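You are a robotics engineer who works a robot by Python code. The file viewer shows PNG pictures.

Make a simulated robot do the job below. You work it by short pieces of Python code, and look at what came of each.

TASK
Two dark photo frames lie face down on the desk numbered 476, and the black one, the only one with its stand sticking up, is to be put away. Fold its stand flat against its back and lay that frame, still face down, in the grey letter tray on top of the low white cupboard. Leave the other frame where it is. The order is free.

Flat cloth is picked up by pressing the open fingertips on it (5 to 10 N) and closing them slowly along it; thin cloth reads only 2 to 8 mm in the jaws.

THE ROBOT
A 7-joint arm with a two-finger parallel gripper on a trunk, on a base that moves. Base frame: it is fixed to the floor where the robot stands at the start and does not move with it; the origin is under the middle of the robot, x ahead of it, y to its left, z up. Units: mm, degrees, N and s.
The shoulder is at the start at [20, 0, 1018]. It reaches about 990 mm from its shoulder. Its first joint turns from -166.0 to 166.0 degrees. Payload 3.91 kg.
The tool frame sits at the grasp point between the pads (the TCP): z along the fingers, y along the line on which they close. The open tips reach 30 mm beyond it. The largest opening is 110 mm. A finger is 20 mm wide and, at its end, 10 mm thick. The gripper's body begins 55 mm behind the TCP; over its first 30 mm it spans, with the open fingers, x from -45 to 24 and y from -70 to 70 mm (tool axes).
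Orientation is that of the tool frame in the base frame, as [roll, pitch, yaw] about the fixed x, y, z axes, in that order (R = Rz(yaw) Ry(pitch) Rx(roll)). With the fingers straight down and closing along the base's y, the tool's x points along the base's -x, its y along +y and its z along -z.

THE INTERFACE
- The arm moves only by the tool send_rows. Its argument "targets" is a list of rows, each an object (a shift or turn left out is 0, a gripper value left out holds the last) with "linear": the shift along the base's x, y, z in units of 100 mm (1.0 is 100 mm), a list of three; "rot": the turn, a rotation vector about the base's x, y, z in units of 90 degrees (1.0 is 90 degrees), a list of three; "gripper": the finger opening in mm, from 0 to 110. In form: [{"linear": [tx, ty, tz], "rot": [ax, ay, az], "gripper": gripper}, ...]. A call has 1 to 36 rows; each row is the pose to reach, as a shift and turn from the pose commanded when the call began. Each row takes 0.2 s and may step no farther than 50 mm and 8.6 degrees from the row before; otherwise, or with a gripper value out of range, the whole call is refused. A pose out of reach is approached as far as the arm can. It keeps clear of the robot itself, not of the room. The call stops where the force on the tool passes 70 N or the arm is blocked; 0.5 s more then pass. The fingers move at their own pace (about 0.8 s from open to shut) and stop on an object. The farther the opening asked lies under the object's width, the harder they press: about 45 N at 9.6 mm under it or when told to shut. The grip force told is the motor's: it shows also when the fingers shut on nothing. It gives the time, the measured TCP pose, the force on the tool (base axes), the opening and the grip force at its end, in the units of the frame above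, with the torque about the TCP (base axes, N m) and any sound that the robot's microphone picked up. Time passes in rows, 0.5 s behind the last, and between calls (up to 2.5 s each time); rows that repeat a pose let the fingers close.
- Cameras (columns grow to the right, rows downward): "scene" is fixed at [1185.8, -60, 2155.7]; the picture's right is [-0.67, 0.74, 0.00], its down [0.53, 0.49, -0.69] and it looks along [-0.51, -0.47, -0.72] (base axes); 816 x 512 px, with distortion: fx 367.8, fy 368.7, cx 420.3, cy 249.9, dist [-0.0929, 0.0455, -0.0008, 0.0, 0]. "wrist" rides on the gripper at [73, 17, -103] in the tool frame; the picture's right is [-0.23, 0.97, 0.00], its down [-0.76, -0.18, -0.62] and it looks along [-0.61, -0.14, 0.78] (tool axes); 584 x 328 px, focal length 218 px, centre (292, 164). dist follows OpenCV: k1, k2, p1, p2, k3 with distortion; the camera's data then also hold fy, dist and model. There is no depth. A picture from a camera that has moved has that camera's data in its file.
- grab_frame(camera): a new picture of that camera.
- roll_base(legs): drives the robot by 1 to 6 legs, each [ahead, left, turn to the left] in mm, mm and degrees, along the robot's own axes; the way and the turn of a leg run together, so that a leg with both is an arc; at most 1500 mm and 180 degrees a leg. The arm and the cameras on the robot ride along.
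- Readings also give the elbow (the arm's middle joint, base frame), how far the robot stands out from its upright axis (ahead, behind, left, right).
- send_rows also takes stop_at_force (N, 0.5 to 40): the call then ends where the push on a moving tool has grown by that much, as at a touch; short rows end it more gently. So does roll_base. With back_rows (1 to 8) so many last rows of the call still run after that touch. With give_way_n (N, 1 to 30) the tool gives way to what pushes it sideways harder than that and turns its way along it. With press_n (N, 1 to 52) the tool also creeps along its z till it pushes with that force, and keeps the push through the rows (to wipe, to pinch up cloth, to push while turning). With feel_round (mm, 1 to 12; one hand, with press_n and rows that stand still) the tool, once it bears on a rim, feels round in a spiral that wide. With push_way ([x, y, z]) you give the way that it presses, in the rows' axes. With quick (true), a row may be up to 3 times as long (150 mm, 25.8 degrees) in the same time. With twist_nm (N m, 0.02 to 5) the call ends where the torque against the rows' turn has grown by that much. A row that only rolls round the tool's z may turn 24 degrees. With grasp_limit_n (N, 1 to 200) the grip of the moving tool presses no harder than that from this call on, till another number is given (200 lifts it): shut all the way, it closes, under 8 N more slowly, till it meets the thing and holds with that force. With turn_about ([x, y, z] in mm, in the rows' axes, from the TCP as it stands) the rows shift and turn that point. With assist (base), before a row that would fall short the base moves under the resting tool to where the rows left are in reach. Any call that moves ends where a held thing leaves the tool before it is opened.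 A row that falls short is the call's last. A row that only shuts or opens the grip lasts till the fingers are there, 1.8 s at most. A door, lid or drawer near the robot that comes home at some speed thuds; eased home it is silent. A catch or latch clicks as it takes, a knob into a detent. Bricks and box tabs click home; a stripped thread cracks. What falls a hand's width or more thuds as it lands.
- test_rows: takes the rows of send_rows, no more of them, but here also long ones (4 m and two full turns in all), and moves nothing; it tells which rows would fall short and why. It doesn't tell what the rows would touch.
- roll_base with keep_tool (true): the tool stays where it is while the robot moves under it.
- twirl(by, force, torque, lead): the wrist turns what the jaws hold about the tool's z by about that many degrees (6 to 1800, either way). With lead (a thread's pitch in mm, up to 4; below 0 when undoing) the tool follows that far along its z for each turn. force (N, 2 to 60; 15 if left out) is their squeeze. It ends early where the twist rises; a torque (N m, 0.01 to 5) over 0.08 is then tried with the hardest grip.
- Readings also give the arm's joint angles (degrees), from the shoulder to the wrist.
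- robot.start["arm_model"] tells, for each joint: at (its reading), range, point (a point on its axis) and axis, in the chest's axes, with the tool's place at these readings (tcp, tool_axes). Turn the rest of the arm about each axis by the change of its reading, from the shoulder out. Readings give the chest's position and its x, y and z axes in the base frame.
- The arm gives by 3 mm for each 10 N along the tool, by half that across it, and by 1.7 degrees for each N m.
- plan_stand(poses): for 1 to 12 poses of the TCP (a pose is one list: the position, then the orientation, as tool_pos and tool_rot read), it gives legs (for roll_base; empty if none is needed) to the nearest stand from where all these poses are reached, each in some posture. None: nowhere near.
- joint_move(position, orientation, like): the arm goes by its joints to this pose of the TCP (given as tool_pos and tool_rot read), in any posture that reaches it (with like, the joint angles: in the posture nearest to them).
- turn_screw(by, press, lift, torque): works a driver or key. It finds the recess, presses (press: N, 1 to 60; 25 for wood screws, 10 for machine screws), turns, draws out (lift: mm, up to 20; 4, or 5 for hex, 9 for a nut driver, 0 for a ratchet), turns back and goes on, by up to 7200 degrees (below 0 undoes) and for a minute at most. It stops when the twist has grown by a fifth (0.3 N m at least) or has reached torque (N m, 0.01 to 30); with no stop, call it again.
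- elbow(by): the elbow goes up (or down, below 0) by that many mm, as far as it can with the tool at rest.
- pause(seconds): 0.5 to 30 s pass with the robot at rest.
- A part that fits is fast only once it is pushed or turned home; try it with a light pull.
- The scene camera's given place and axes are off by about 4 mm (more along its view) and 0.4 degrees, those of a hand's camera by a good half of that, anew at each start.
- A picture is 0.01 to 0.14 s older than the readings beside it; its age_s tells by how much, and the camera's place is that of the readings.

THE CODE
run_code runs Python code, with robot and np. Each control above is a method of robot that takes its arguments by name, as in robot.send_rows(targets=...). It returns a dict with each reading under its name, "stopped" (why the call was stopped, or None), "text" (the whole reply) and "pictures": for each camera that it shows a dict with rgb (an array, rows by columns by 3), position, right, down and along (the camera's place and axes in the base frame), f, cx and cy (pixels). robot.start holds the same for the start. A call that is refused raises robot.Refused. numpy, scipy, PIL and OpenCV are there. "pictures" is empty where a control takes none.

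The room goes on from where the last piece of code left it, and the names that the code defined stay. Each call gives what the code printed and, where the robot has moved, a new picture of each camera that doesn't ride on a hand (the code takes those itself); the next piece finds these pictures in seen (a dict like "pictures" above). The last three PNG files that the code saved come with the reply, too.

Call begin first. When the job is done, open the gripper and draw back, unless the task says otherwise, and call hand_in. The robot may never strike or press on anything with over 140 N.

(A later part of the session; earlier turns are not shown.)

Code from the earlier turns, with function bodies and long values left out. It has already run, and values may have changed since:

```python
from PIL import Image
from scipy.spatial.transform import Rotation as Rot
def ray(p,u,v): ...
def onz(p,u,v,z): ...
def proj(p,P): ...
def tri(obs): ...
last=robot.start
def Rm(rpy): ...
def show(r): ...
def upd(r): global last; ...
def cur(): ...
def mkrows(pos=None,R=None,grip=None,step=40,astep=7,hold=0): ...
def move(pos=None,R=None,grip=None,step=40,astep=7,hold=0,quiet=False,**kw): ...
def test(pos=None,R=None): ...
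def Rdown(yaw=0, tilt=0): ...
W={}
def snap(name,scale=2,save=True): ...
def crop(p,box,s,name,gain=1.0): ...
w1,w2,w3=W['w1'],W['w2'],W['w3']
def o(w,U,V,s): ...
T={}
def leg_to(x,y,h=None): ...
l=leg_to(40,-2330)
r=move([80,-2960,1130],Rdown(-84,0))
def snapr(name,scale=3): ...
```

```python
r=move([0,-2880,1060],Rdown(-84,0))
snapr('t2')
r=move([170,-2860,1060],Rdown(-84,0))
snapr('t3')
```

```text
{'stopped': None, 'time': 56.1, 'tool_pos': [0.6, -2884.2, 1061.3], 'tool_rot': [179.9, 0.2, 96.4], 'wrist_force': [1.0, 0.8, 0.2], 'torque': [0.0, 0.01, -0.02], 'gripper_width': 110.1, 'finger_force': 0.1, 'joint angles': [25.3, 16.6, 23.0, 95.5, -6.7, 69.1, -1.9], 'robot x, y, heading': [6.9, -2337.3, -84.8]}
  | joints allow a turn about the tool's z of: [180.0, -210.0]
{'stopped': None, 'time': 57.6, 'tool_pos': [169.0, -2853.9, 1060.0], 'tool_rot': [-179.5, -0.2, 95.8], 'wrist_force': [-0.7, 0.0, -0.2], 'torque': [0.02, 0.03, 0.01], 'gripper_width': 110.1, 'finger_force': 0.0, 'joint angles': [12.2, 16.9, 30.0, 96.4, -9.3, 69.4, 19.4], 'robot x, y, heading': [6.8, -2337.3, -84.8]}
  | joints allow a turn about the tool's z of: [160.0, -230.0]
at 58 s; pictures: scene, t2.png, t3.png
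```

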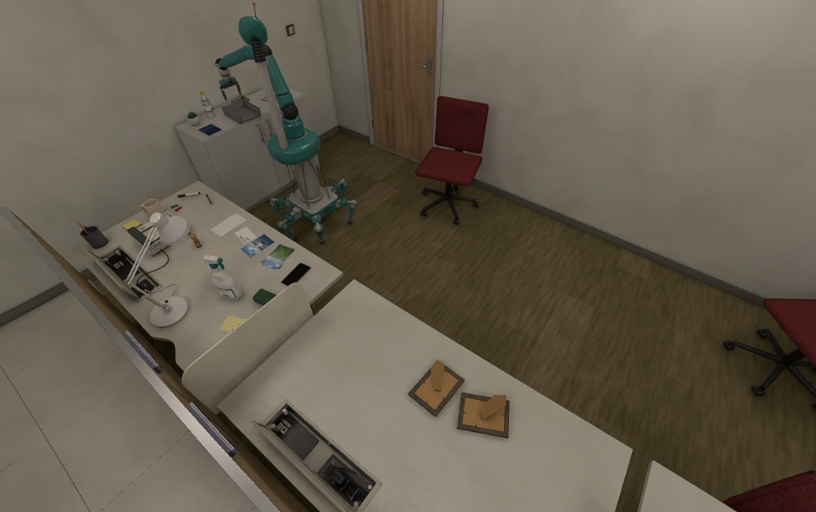

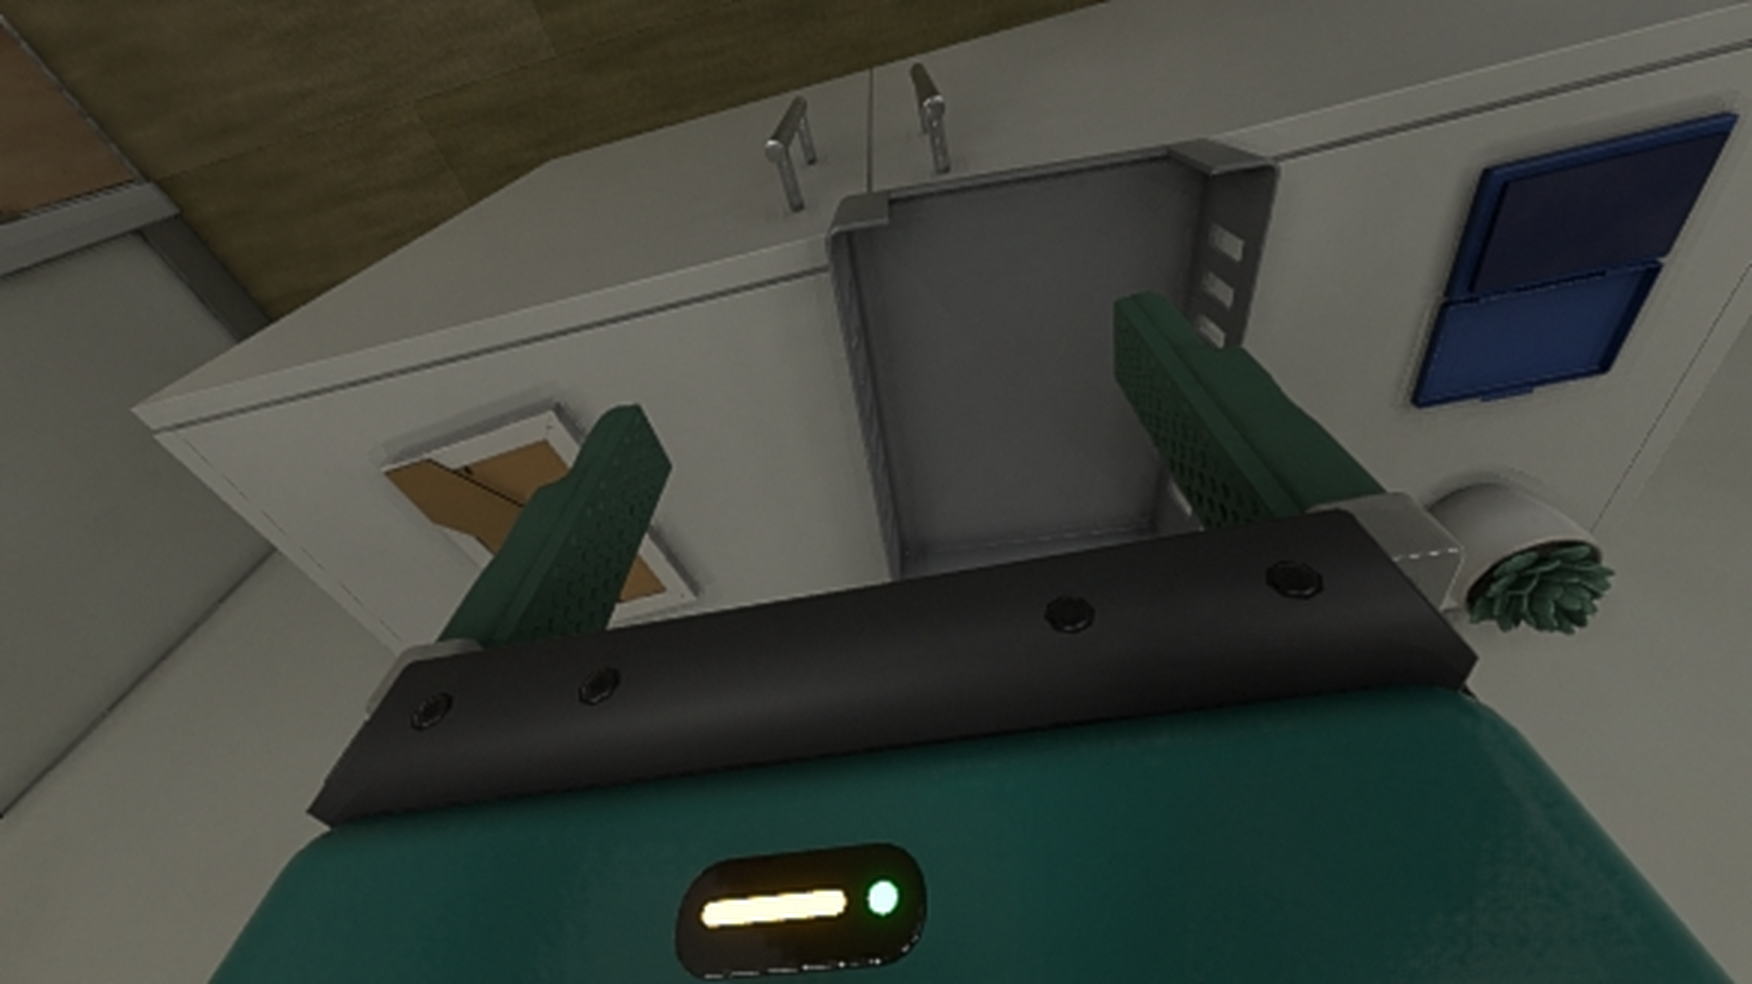

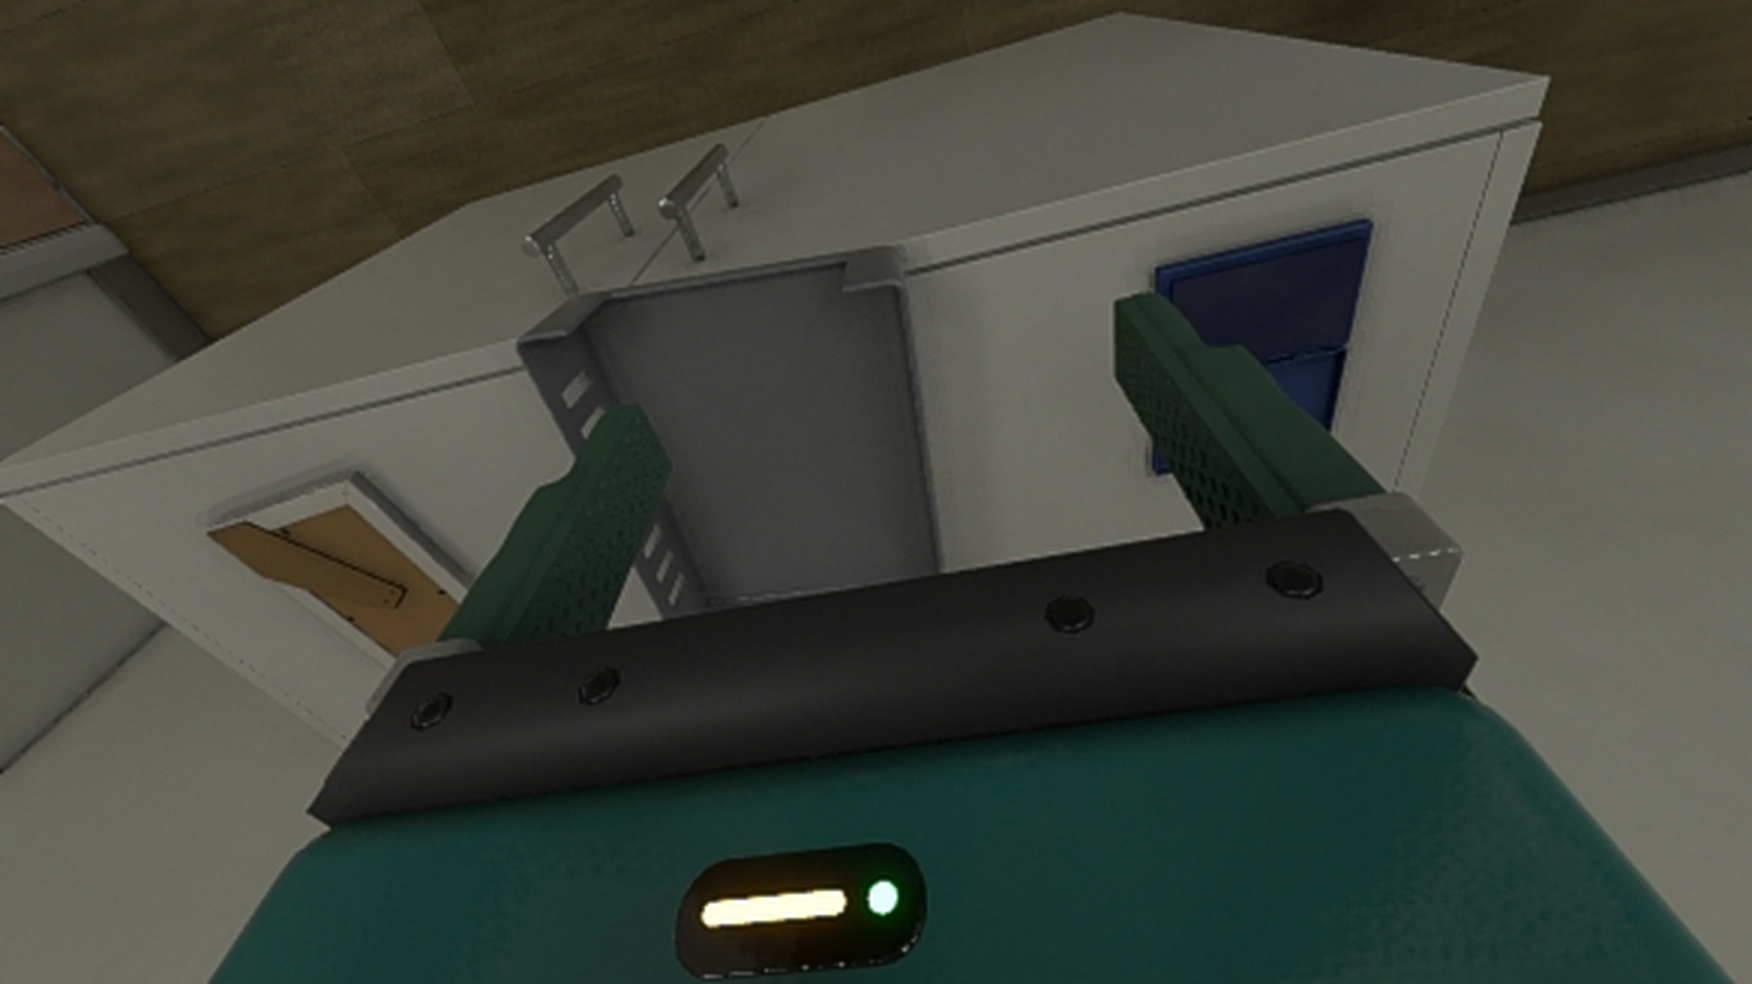

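```python
t1,t2,t3=W['t1'],W['t2'],W['t3']
pts={
'postR_top_in':[o(t2,888,223,3),o(t3,573,333,3)],
'postL_top_in':[o(t2,1211,174,3),o(t3,843,290,3)],
'postR_bot_in':[o(t2,888,198,3),o(t3,605,298,3)],
'postL_bot_in':[o(t2,1170,151,3),o(t3,846,260,3)],
'rimFR':[o(t1,651,62,3),o(t2,829,236,3),o(t3,518,344,3)],
'rimFL':[o(t2,1279,165,3),o(t3,902,284,3)],
'floorBR':[o(t1,795,432,3),o(t2,905,556,3),o(t3,708,603,3)],
'floorBL':[o(t1,1030,402,3),o(t2,1155,522,3)],
'cupR':[o(t1,38,284,3),o(t2,132,409,3)],
'blue1':[o(t1,1271,267,3),o(t2,1413,406,3),o(t3,1154,474,3)],
'wf':[o(t1,281,346,3),o(t2,386,471,3),o(t3,208,534,3)],
'handle':[o(t1,632,12,3),o(t2,774,150,3),o(t3,532,246,3)],
}
for k,v in pts.items():
    T[k],e=tri(v);print(k,T[k],e)
```

```text
postR_top_in [    6.3 -2901.9   852.5] [0.5, 0.5]
postL_top_in [  147.1 -2895.4   859.4] [0.4, 0.4]
postR_bot_in [    6.9 -2902.7   805.8] [0.1, 0.1]
postL_bot_in [  146.1 -2896.2   813. ] [0.4, 0.4]
rimFR [  -22.4 -2904.3   854.4] [1.4, 1.2, 0.8]
rimFL [  175.1 -2895.4   860.1] [0.0, 0.0]
floorBR [   -7.1 -3154.5   809.8] [0.7, 1.6, 0.9]
floorBL [  175.1 -3149.3   807. ] [2.5, 2.5]
cupR [ -519.4 -2982.4   780.4] [0.5, 0.5]
blue1 [  331.1 -3070.8   801.6] [0.3, 0.6, 0.9]
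wf [ -353.8 -3037.7   806.6] [0.6, 1.2, 0.7]
handle [  -57.9 -2885.8   741.3] [1.1, 1.1, 0.8]
at 58 s; pictures: none, as the robot has not moved
```

```python
for n,(U,V) in dict(BR=(779,484),BL=(1060,451),FR=(649,58)).items(): print(n,onz(t1,U/3,V/3,857))
for n,(U,V) in dict(L1=(1067,5),L2=(1061,420),R1=(655,80),R2=(775,465)).items(): print(n,onz(t1,U/3,V/3,857))
X,Y,H=last['robot x, y, heading']
r=move([X+20,Y-430,1150],Rdown(H,0))
l=leg_to(-130,-120);print(l)
r=upd(robot.roll_base(legs=[[l[0]/2,l[1]/2,0]]*2));show(r)
```

```text
BR [  -16.8 -3166.6   857. ]
BL [  185.3 -3162.8   857. ]
FR [  -22.3 -2903.8   857. ]
L1 [  176.2 -2908.3   857. ]
L2 [  184.7 -3136.9   857. ]
R1 [  -22.5 -2912.8   857. ]
R2 [  -15.9 -3149.4   857. ]
{'stopped': None, 'time': 59.7, 'tool_pos': [27.4, -2771.6, 1144.9], 'tool_rot': [179.4, 0.0, 95.3], 'wrist_force': [-0.5, -0.6, -0.2], 'torque': [0.06, 0.0, -0.02], 'gripper_width': 110.1, 'finger_force': 0.1, 'joint angles': [25.9, -3.7, 21.7, 105.9, 1.9, 77.5, -4.7], 'robot x, y, heading': [6.8, -2337.2, -84.8]}
  | joints allow a turn about the tool's z of: [170.0, -160.0]
[-2220.4734255823855, 64.71357108385331, 0]
{'stopped': None, 'time': 88.2, 'tool_pos': [-56.0, -530.1, 1146.9], 'tool_rot': [179.5, 0.0, 91.9], 'wrist_force': [-1.0, -0.7, 0.2], 'torque': [-0.01, -0.01, 0.03], 'gripper_width': 110.1, 'finger_force': 0.1, 'joint angles': [25.8, -3.7, 21.7, 105.9, 1.9, 77.5, -4.6], 'robot x, y, heading': [-49.0, -94.8, -88.3]}
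at 88 s; pictures: scene
```

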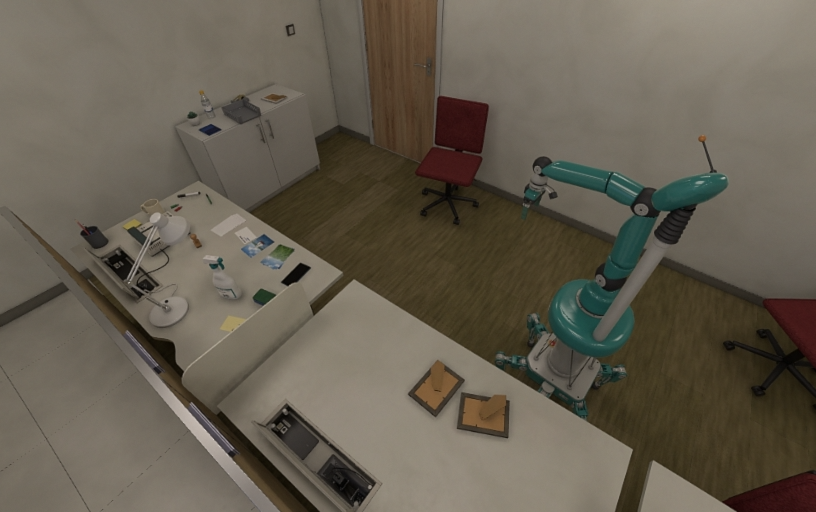

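```python
l=leg_to(-140,-30)
r=upd(robot.roll_base(legs=[l,[0,0,70]]));show(r)
hinge=(T['h1']+T['h2'])/2
P=np.array([T[k] for k in ['tip','s1','s2','h1','h2']]);c=P.mean(0)
n=np.linalg.svd(P-c)[2][2];n*=np.sign(n[2]);print('n',n.round(3).tolist(),(P-c)@n, np.degrees(np.arccos(n[2])),np.degrees(np.arctan2(n[1],n[0])))
def Rgrip(head,inc,side):
    h,i=np.radians([head,inc])
    z=np.array([np.cos(h)*np.cos(i),np.sin(h)*np.cos(i),-np.sin(i)])
    y=side*np.array([np.cos(h)*np.sin(i),np.sin(h)*np.sin(i),np.cos(i)])
    return Rot.from_matrix(np.stack([np.cross(y,z),y,z],1))
for s in (1,-1):
    print(s,Rgrip(-25,39,s).as_matrix()[:,0]);test([530,-160,890],Rgrip(-25,39,s))
```

```text
{'stopped': None, 'time': 97.8, 'tool_pos': [267.6, -176.0, 1145.7], 'tool_rot': [179.6, 0.1, 163.0], 'wrist_force': [-0.4, -0.1, 0.6], 'torque': [0.0, 0.01, -0.01], 'gripper_width': 110.1, 'finger_force': 0.0, 'joint angles': [25.8, -3.7, 21.7, 106.0, 1.9, 77.4, -4.6], 'robot x, y, heading': [-139.9, -29.6, -16.9]}
n [0.554, -0.299, 0.777] [ 0.1 -0.6  0.3  0.9 -0.8] 39.042695008514194 -28.329233324683692
1 [0.4 0.9 0. ]
every row is in reach
-1 [-0.4 -0.9  0. ]
every row is in reach
at 98 s; pictures: scene
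```

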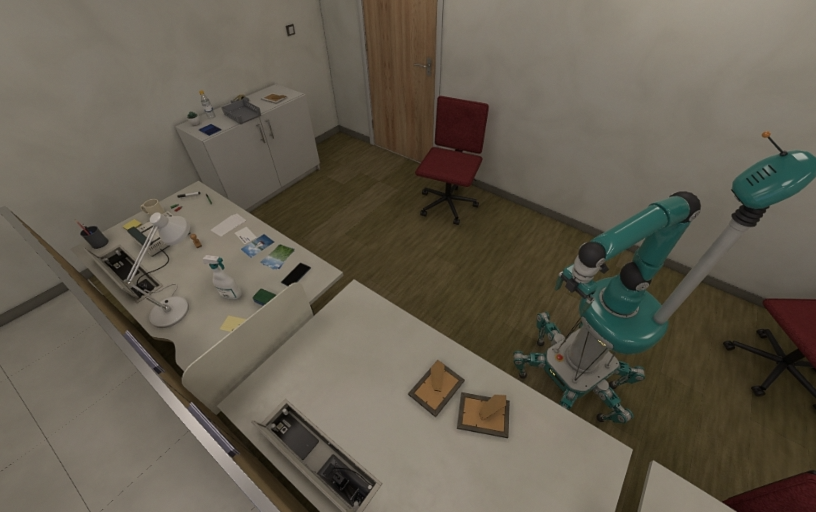

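```python
Rg=Rgrip(-27,39,1);zg=Rg.as_matrix()[:,2]
r=move(T['tip']-zg*90+[0,0,70],Rg,grip=70,hold=2)
snapr('g1')
r=move(T['tip']-zg*80,Rg,hold=2)
snapr('g2')
```

```text
{'stopped': None, 'time': 102.5, 'tool_pos': [519.9, -149.4, 967.8], 'tool_rot': [128.9, -0.1, 63.0], 'wrist_force': [0.9, -0.7, -0.2], 'torque': [-0.01, 0.03, -0.01], 'gripper_width': 69.9, 'finger_force': 0.0, 'joint angles': [-49.7, 31.3, -45.6, 110.7, -14.0, -1.3, 132.4], 'robot x, y, heading': [-139.9, -29.6, -16.9]}
  | mean force: [-0.23, 0.08, -0.05]
  | joints allow a turn about the tool's z of: [140.0, -360.0]
{'stopped': None, 'time': 103.8, 'tool_pos': [528.7, -155.4, 893.9], 'tool_rot': [128.9, -0.1, 63.0], 'wrist_force': [-0.8, -0.1, 0.0], 'torque': [0.06, -0.03, 0.02], 'gripper_width': 69.9, 'finger_force': 0.0, 'joint angles': [-47.7, 41.7, -44.7, 110.2, -16.6, -9.5, 140.9], 'robot x, y, heading': [-139.9, -29.6, -16.9]}
  | mean force: [0.12, -0.15, 0.31]
  | joints allow a turn about the tool's z of: [200.0, -360.0]
at 104 s; pictures: scene, g1.png, g2.png
```

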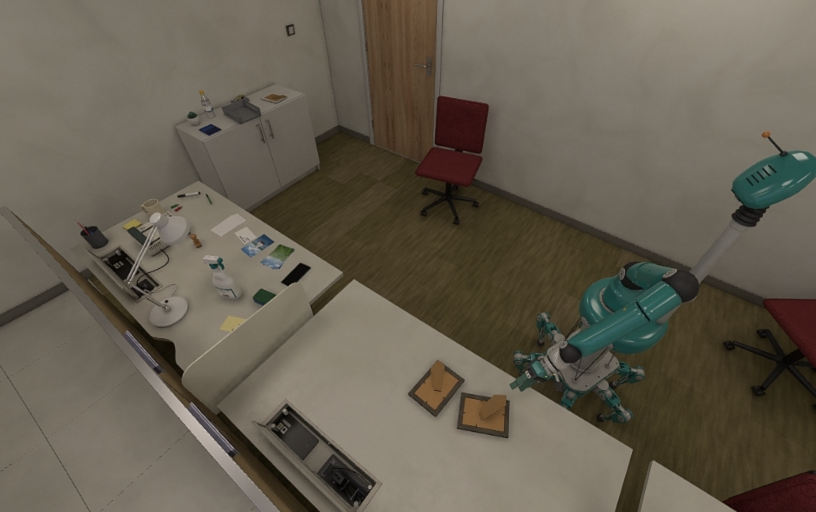

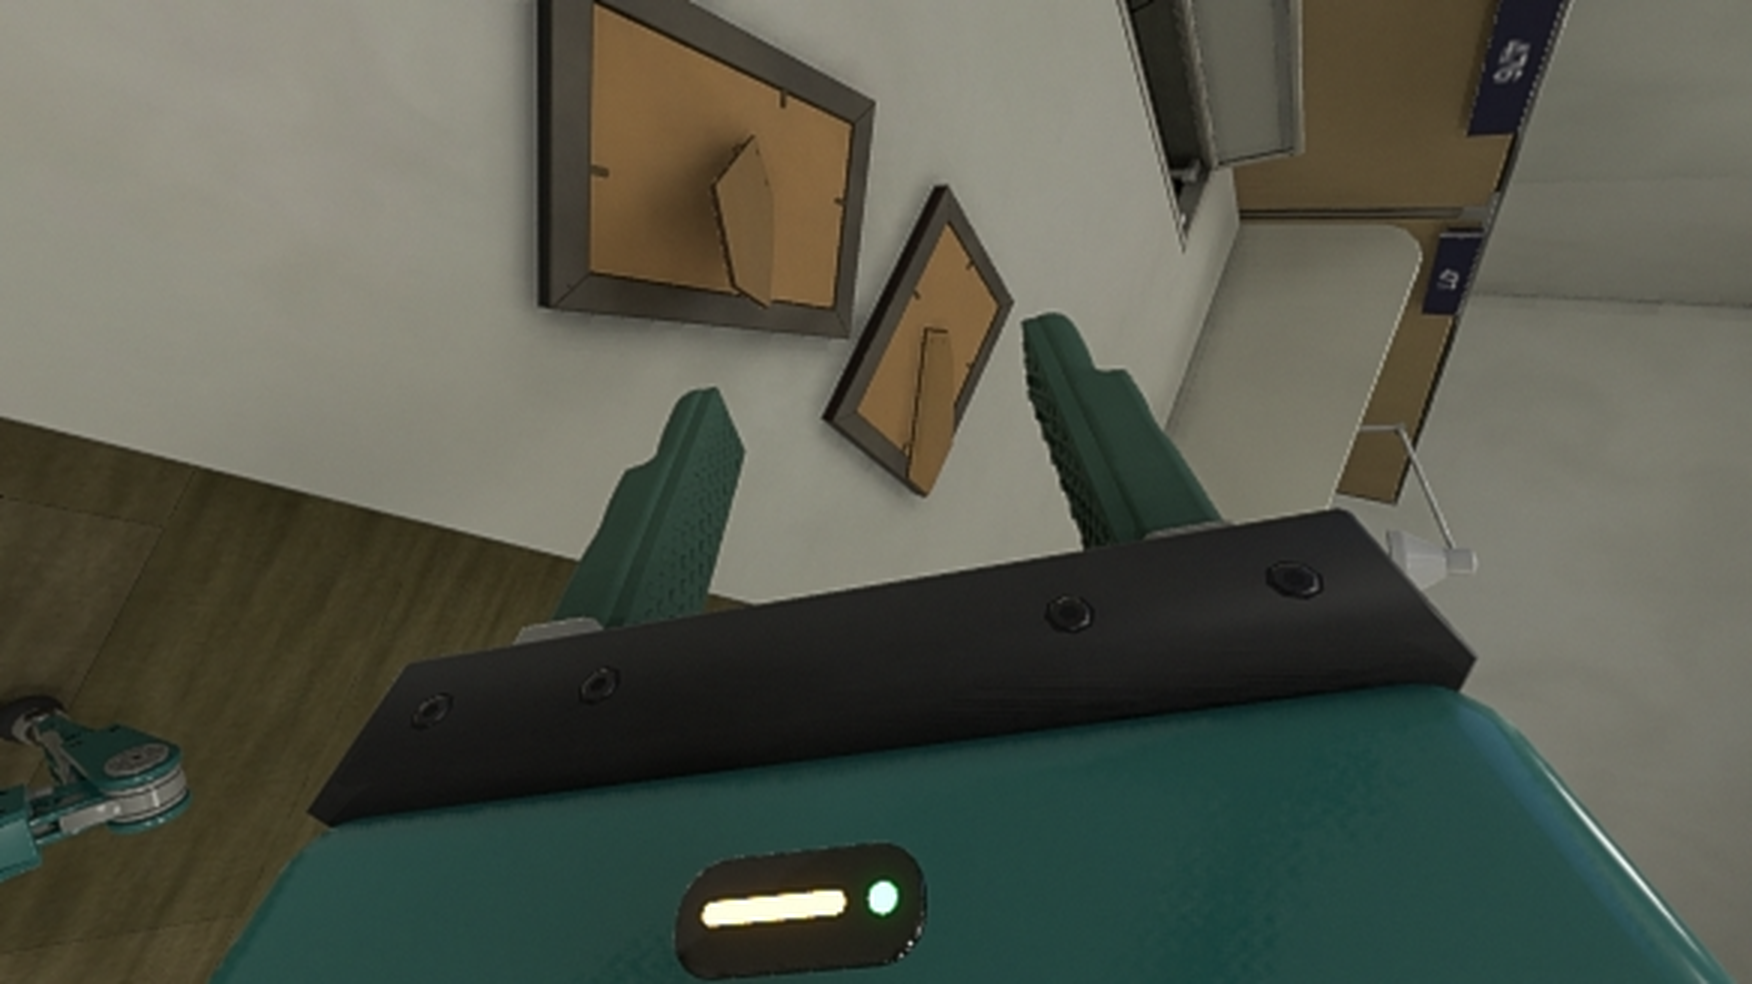

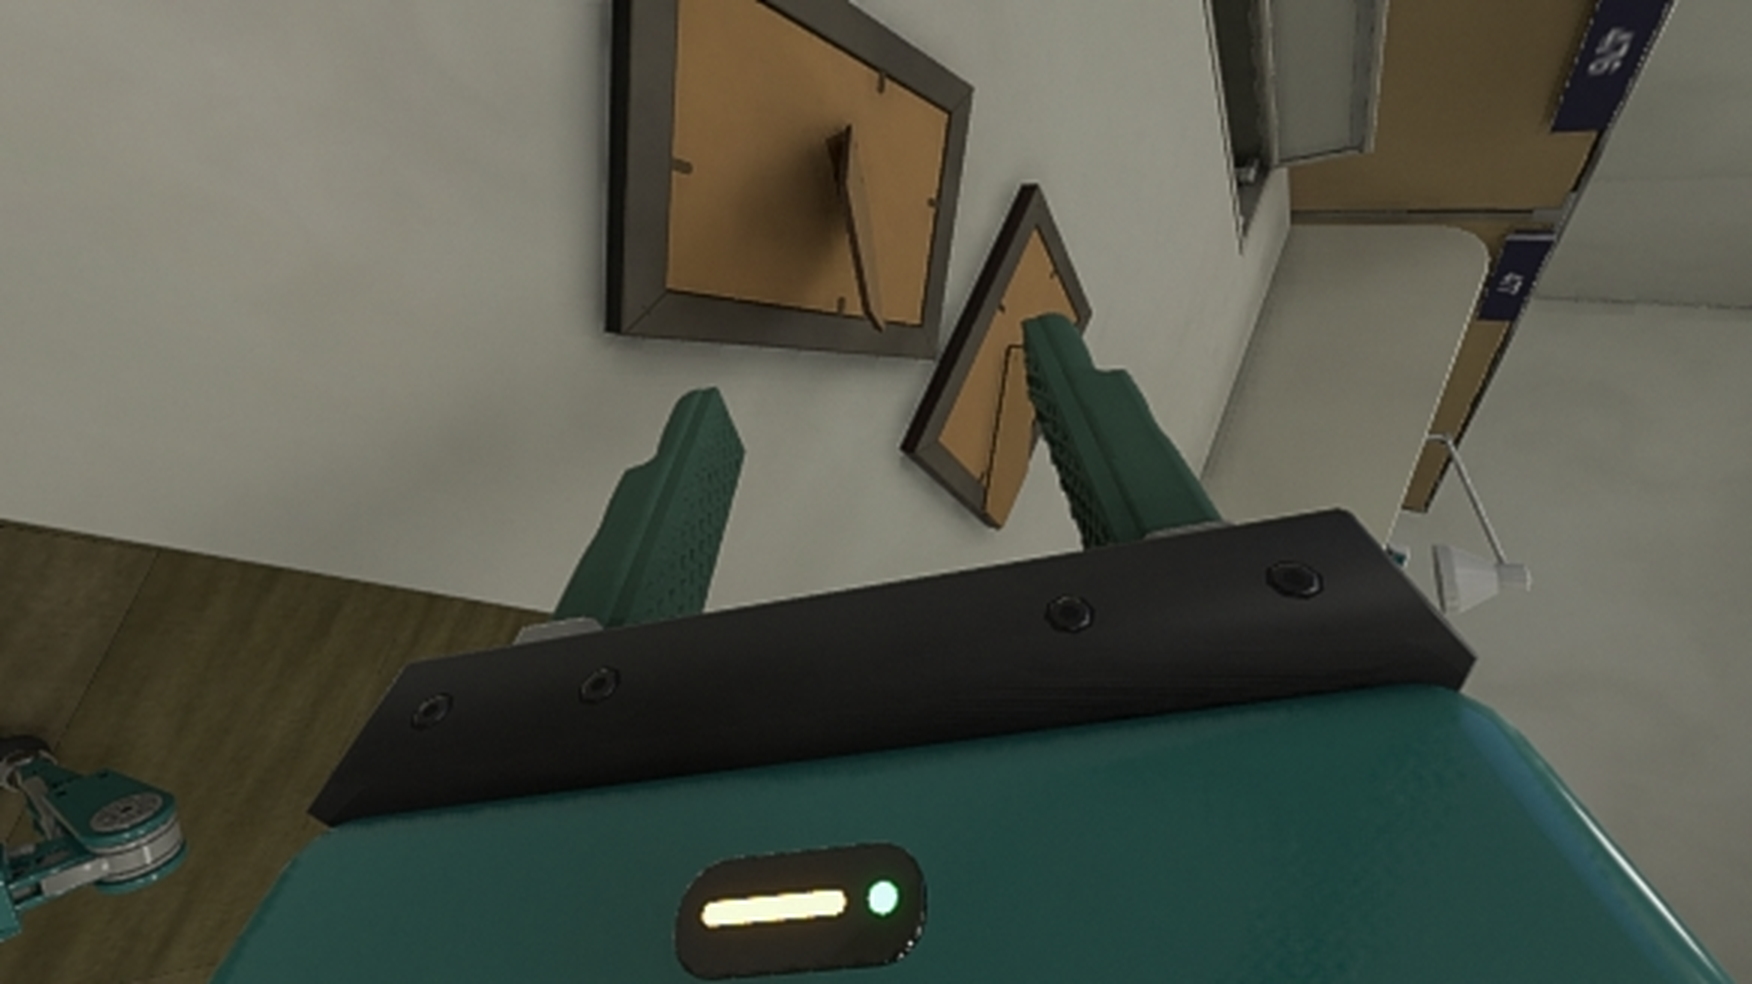

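```python
from PIL import ImageDraw
T['D']=T['A(-y,near)']+T['C(+y)']-T['B(far)']
def overlay(p,box,s,name,P,gain=1.3):
    a=np.clip(p['rgb'].astype(float)*gain,0,255).astype(np.uint8)
    im=Image.fromarray(a).crop(box);im=im.resize((im.width*s,im.height*s),Image.BICUBIC);d=ImageDraw.Draw(im)
    for k,X in P.items():
        u,v=proj(p,X)[0];U,V=(u-box[0])*s,(v-box[1])*s
        d.ellipse((U-3,V-3,U+3,V+3),outline='cyan');d.text((U+5,V-5),k,fill='yellow')
    im.save(name+'.png')
PP={k:T[k] for k in ['tip','s1','s2','h1','h2','A(-y,near)','B(far)','D','Din']}
overlay(W['g1'],(160,0,310,130),8,'a',PP)
overlay(W['g2'],(190,0,340,130),8,'b',PP)
```

```text
at 104 s; pictures: a.png, b.png
```

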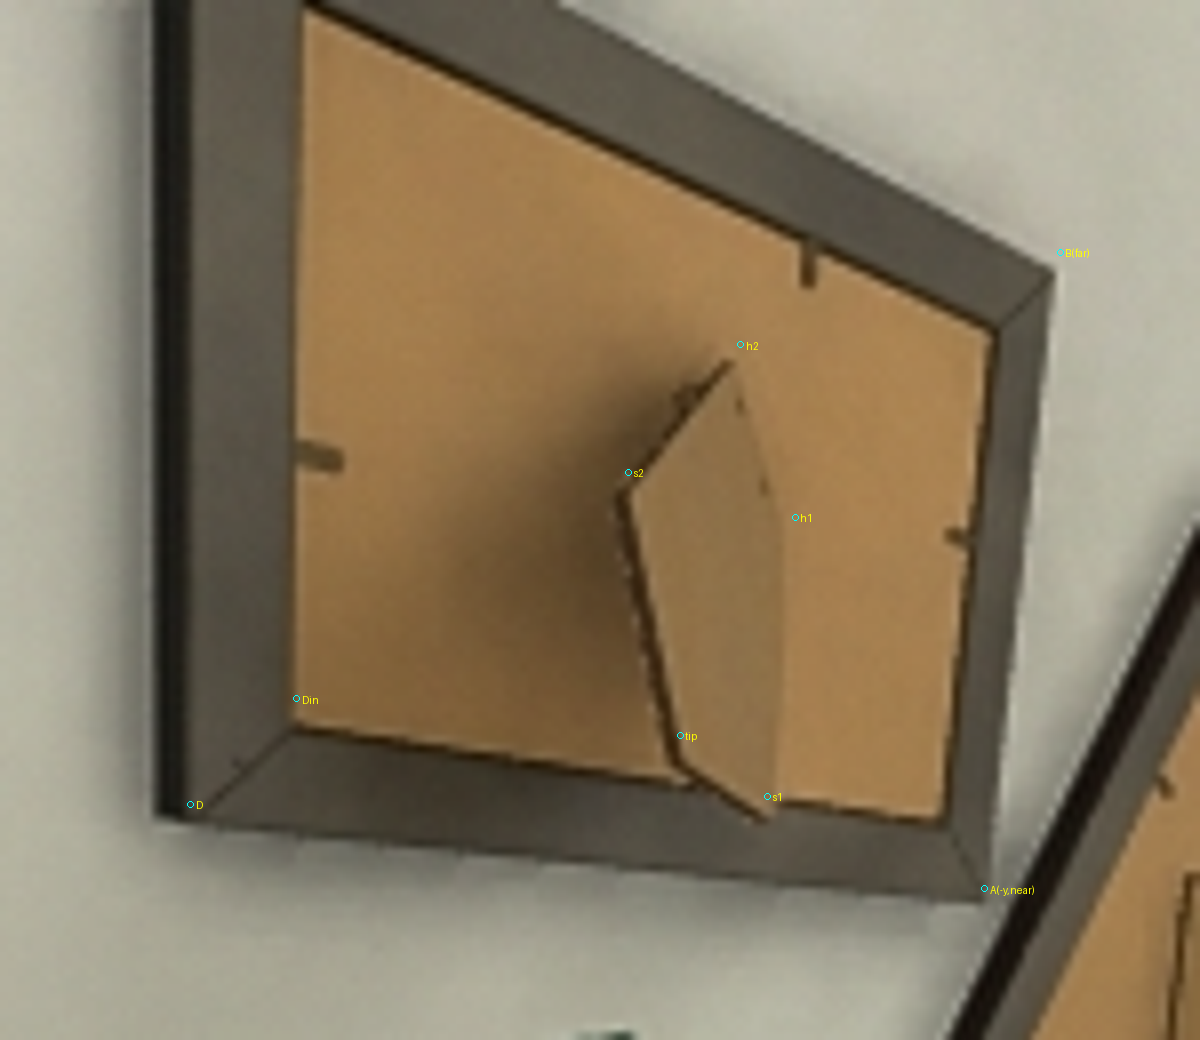

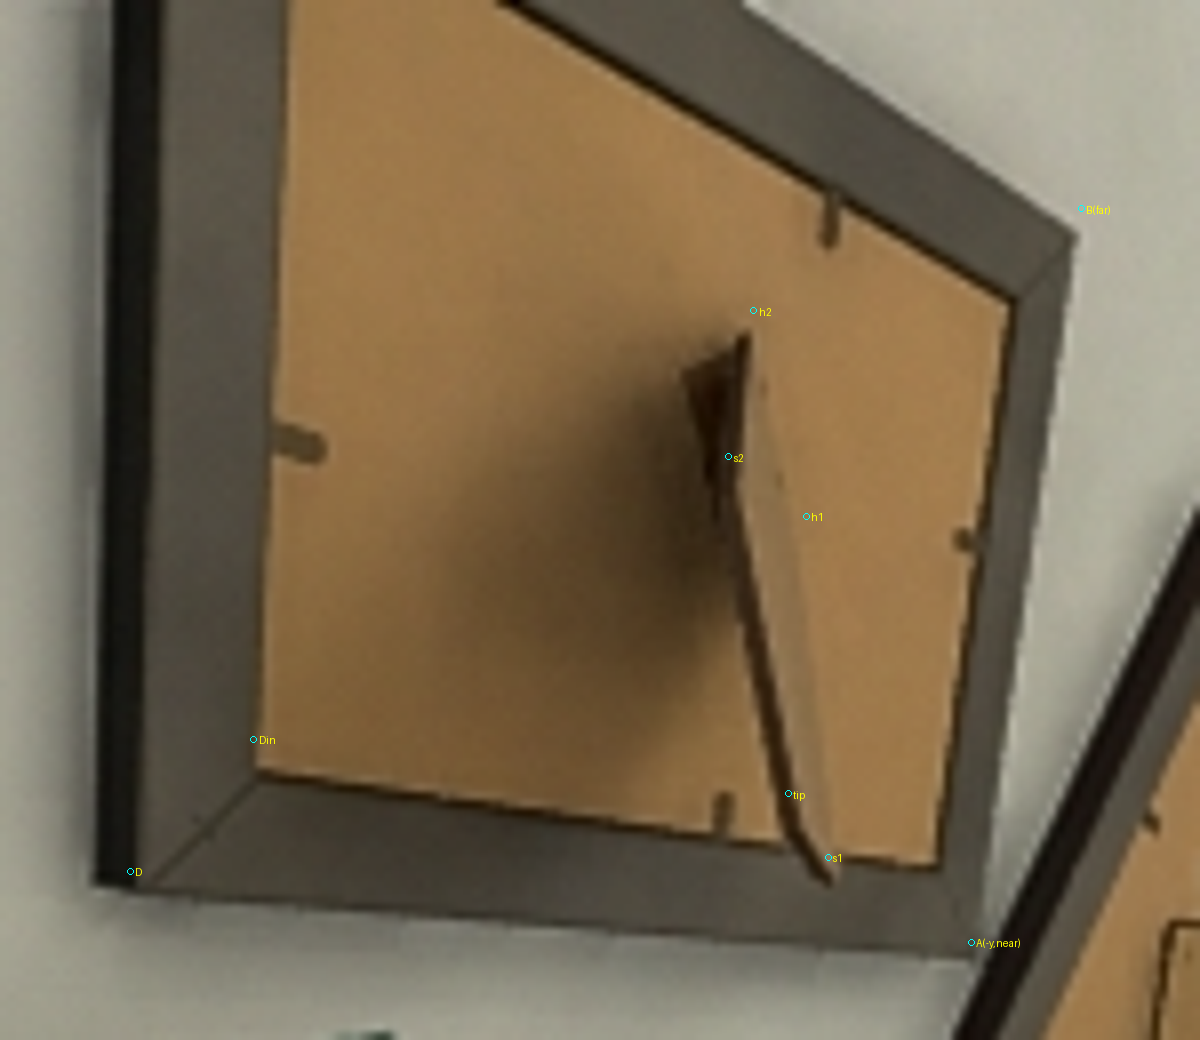

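```python
g1,g2=W['g1'],W['g2']
def og(w,x0,U,V): return (w,x0+U/8,V/8)
pts={
'A':[o(w1,559,181,2),o(w2,579,402,3),o(w3,1069,287,3),og(g1,160,986,902),og(g2,190,975,960)],
'B':[o(w1,664,283,2),o(w2,795,549,3),og(g1,160,1056,272),og(g2,190,1078,237)],
'Din':[o(w1,755,20,2),o(w2,850,154,3),og(g1,160,293,727),og(g2,190,257,772)],
'tip':[o(w1,785,52,2),o(w2,815,254,3),o(w3,1748,27,3),og(g1,160,686,763),og(g2,190,797,825)],
's1':[o(w1,707,91,2),o(w2,732,296,3),o(w3,1487,116,3),og(g1,160,774,820),og(g2,190,838,882)],
's2':[o(w1,812,96,2),o(w2,901,309,3),o(w3,1732,121,3),og(g1,160,631,492),og(g2,190,738,480)],
'h1':[o(w1,684,178,2),o(w3,1311,287,3),og(g1,160,783,535)],
'h2':[o(w1,716,190,2),o(w2,845,412,3),o(w3,1362,304,3),og(g1,160,735,362),og(g2,190,753,335)],
}
for k,v in pts.items():
    T[k],e=tri(v);print(k,T[k],e)
P=np.array([T[k] for k in ['tip','s1','s2','h1','h2']]);c=P.mean(0)
n=np.linalg.svd(P-c)[2][2];n*=np.sign(n[2]);inc=np.degrees(np.arccos(n[2]));head=np.degrees(np.arctan2(n[1],n[0]));print((P-c)@n,inc,head)
hinge=(T['h1']+T['h2'])/2
Rg=Rgrip(head,inc,1);xg,yg,zg=Rg.as_matrix().T
print([(k,((T[k]-hinge)@Rg.as_matrix()).round(1)) for k in ['tip','s1','s2']])
G=hinge-115*zg-9*xg-1.5*yg;print(G)
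r=move(G-zg*60,Rg,grip=34,hold=3)
r=move(G,Rg,step=10,hold=2,stop_at_force=4)
snapr('g3')
```

```text
A [ 647.9 -325.6  759.4] [1.6, 2.7, 1.2, 1.4, 1.8]
B [ 762.9 -254.5  760. ] [1.4, 2.5, 1.6, 2.2]
Din [ 574.7 -173.   758.1] [2.2, 1.9, 2.3, 1.8]
tip [ 581.8 -183.   842.8] [1.5, 2.2, 0.2, 1.8, 1.4]
s1 [ 596.5 -218.2  818.2] [1.3, 2.2, 0.4, 1.9, 1.2]
s2 [ 609.1 -162.8  831.1] [1.8, 1.3, 0.6, 1.3, 0.9]
h1 [ 666.4 -228.1  763.8] [1.6, 1.2, 2.7]
h2 [ 682.5 -203.2  760.9] [2.3, 1.5, 0.3, 1.8, 1.8]
[-0.1 -0.2  0.2  0.4 -0.3] 39.685129489502316 -28.070789979574048
[('tip', array([ -14.8,   -0.1, -126.1])), ('s1', array([-38.8,  -0.2, -87.7])), ('s2', array([  15.9,    0.2, -107.4]))]
[ 591.3 -181.5  834.6]
{'stopped': None, 'time': 104.8, 'tool_pos': [549.5, -159.4, 870.5], 'tool_rot': [129.7, 0.2, 62.0], 'wrist_force': [-0.4, 0.5, -0.1], 'torque': [-0.04, -0.02, -0.03], 'gripper_width': 33.8, 'finger_force': 0.1, 'joint angles': [-44.6, 46.1, -42.0, 105.2, -15.3, -8.0, 141.5], 'robot x, y, heading': [-139.9, -29.6, -16.9]}
  | mean force: [0.21, 0.16, -0.01]
  | joints allow a turn about the tool's z of: [200.0, -360.0]
{'stopped': None, 'time': 107.7, 'tool_pos': [592.1, -182.0, 836.9], 'tool_rot': [129.7, 0.2, 62.0], 'wrist_force': [0.2, 0.3, 0.3], 'torque': [0.0, 0.01, -0.03], 'gripper_width': 33.8, 'finger_force': 0.0, 'joint angles': [-37.0, 52.7, -36.9, 95.6, -15.0, -7.2, 141.0], 'robot x, y, heading': [-139.9, -29.6, -16.9]}
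  | mean force: [0.54, 0.2, -0.12]
  | joints allow a turn about the tool's z of: [200.0, -360.0]
at 108 s; pictures: scene, g3.png
```

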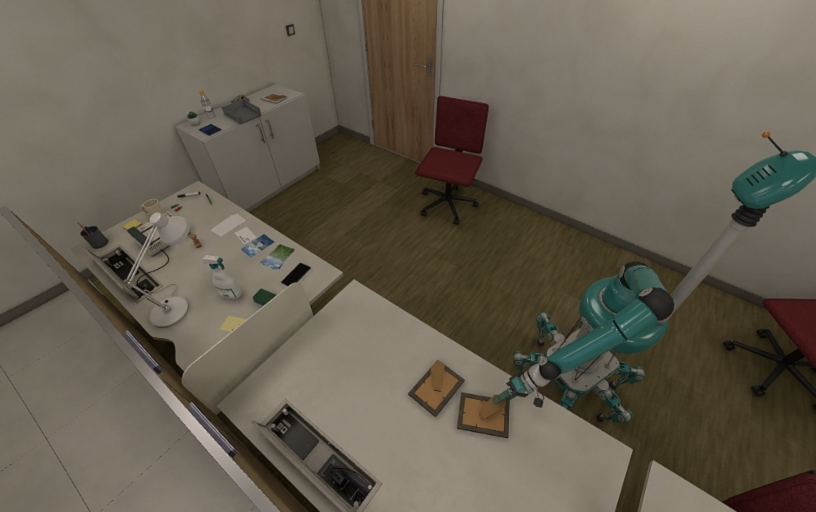

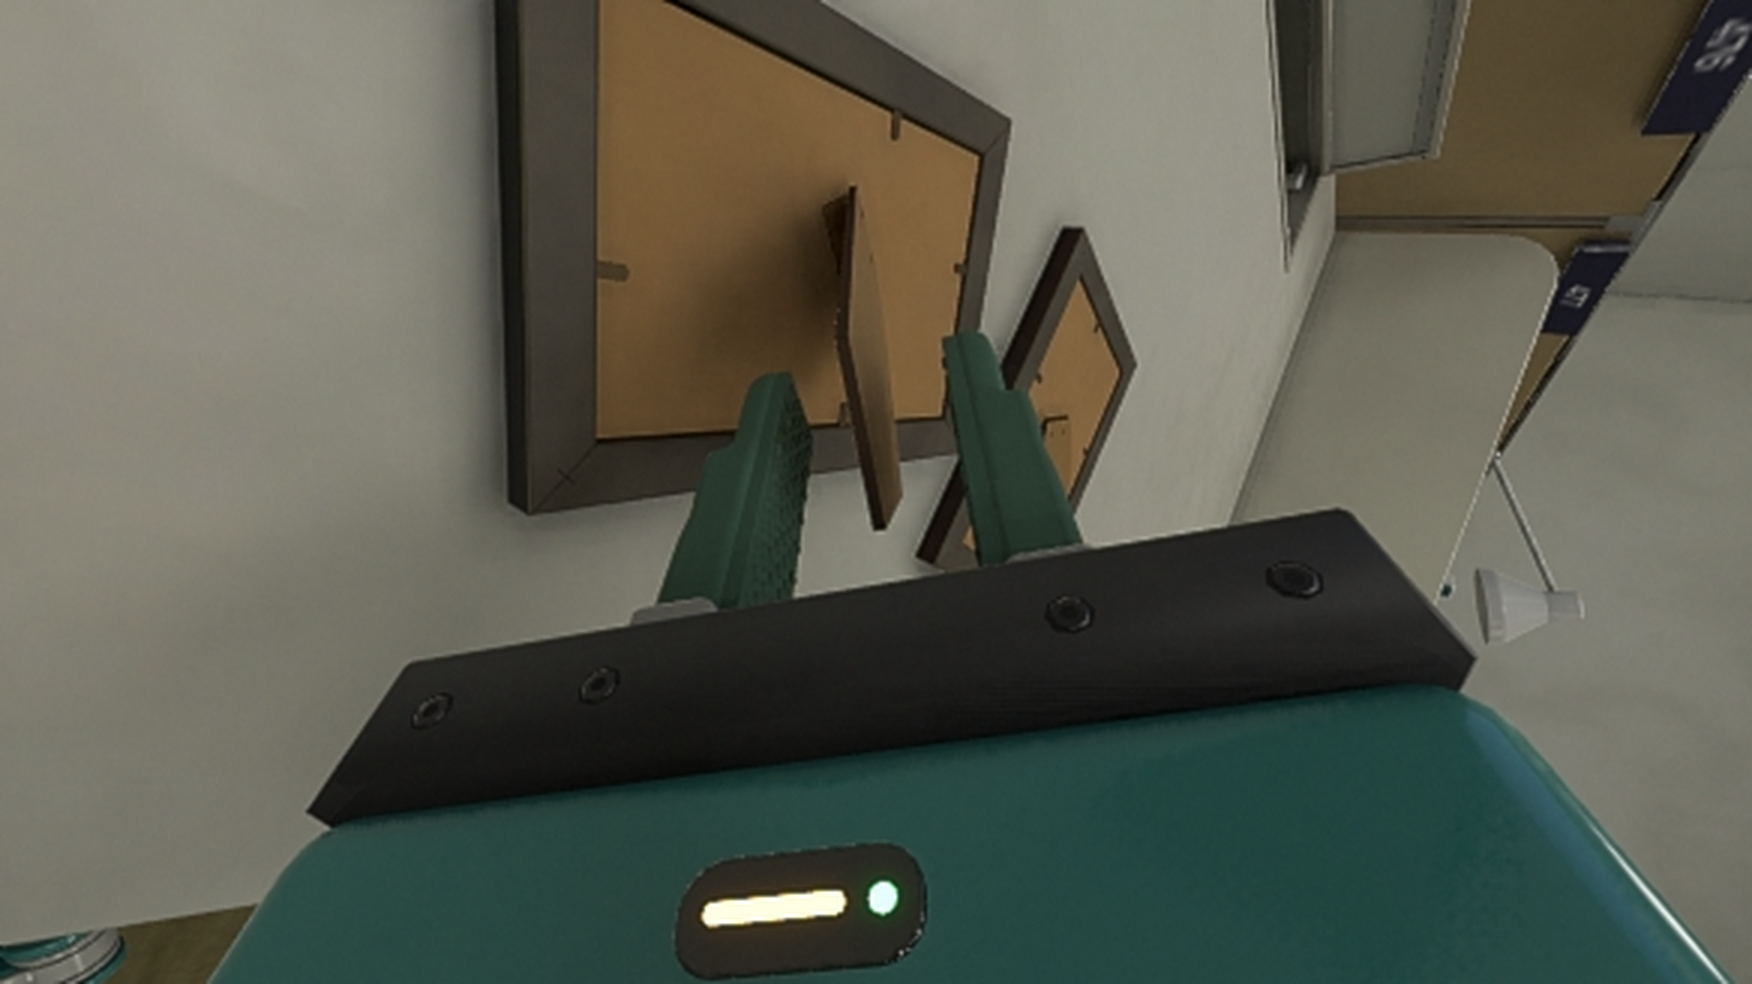

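```python
def rel(d=(0,0,0),n=1,hold=0,grip=None,rv=(0,0,0),quiet=False,**kw):
    rows=[]
    for i in list(range(1,n+1))+[n]*hold:
        row={'linear':(np.array(d,float)*i/n/100).tolist(),'rot':(np.array(rv,float)*i/n/90).tolist()}
        if grip is not None: row['gripper']=grip
        rows.append(row)
    r=upd(robot.send_rows(targets=rows,**kw))
    if not quiet: show(r)
    return r
r=rel(zg*2,hold=3,grip=12)
w=snap('g4',save=False);crop(w,(230,40,370,200),6,'a',1.4)
```

```text
{'stopped': None, 'time': 108.6, 'tool_pos': [592.9, -181.7, 833.8], 'tool_rot': [130.1, 0.0, 62.1], 'wrist_force': [0.9, -0.1, -0.5], 'torque': [0.0, -0.01, 0.0], 'gripper_width': 12.1, 'finger_force': 0.0, 'joint angles': [-36.1, 52.6, -35.9, 95.1, -15.4, -6.7, 140.9], 'robot x, y, heading': [-139.9, -29.6, -16.9]}
  | mean force: [-0.06, -0.12, -0.05]
  | joints allow a turn about the tool's z of: [200.0, -360.0]
at 109 s; pictures: scene, a.png
```

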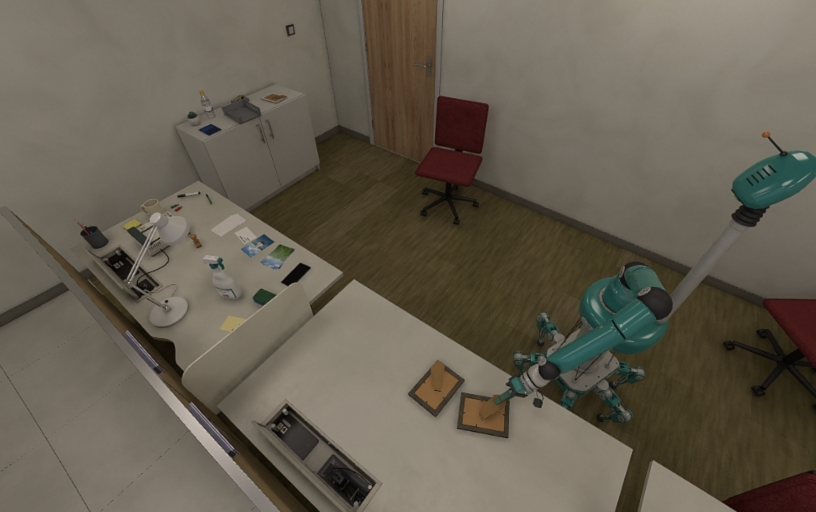

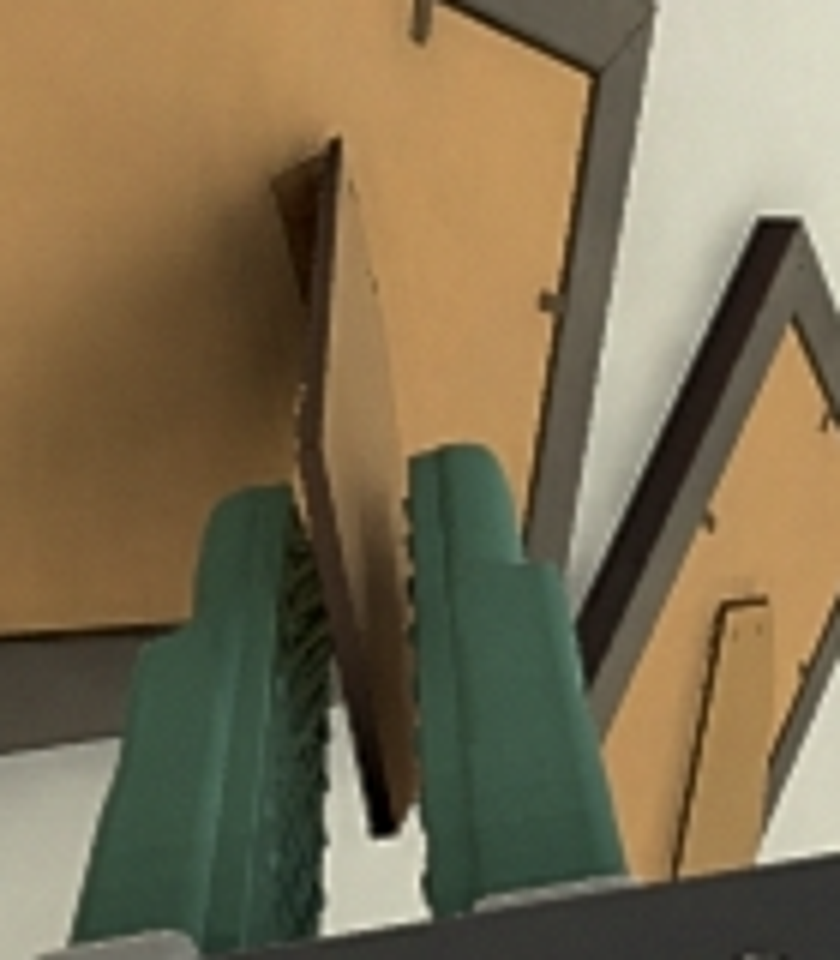

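```python
r=rel(hold=4,grip=0)
grasp_pos,grasp_R=cur()
w=snap('g5',2)
r=rel((0,0,15),n=8,hold=4,stop_at_force=12)
w=snap('g6',2)
```

```text
{'stopped': None, 'time': 110.0, 'tool_pos': [593.1, -181.6, 834.1], 'tool_rot': [129.9, -0.1, 61.9], 'wrist_force': [-0.5, 0.0, -0.7], 'torque': [0.05, -0.04, 0.04], 'gripper_width': 1.2, 'finger_force': 45.0, 'joint angles': [-36.3, 52.6, -36.0, 95.2, -15.2, -6.9, 141.0], 'robot x, y, heading': [-139.9, -29.6, -16.9]}
  | mean force: [-0.06, 0.04, 0.35]
  | joints allow a turn about the tool's z of: [200.0, -360.0]
{'stopped': None, 'time': 112.6, 'tool_pos': [592.3, -179.9, 849.5], 'tool_rot': [129.7, 0.1, 62.0], 'wrist_force': [-0.4, -0.1, -1.5], 'torque': [0.05, 0.12, -0.02], 'gripper_width': 1.2, 'finger_force': 44.8, 'joint angles': [-36.5, 50.9, -36.0, 95.5, -15.4, -5.6, 140.1], 'robot x, y, heading': [-139.9, -29.6, -16.9]}
  | mean force: [-0.08, 0.02, -1.83]
  | joints allow a turn about the tool's z of: [200.0, -360.0]
at 113 s; pictures: scene, g5.png, g6.png
```

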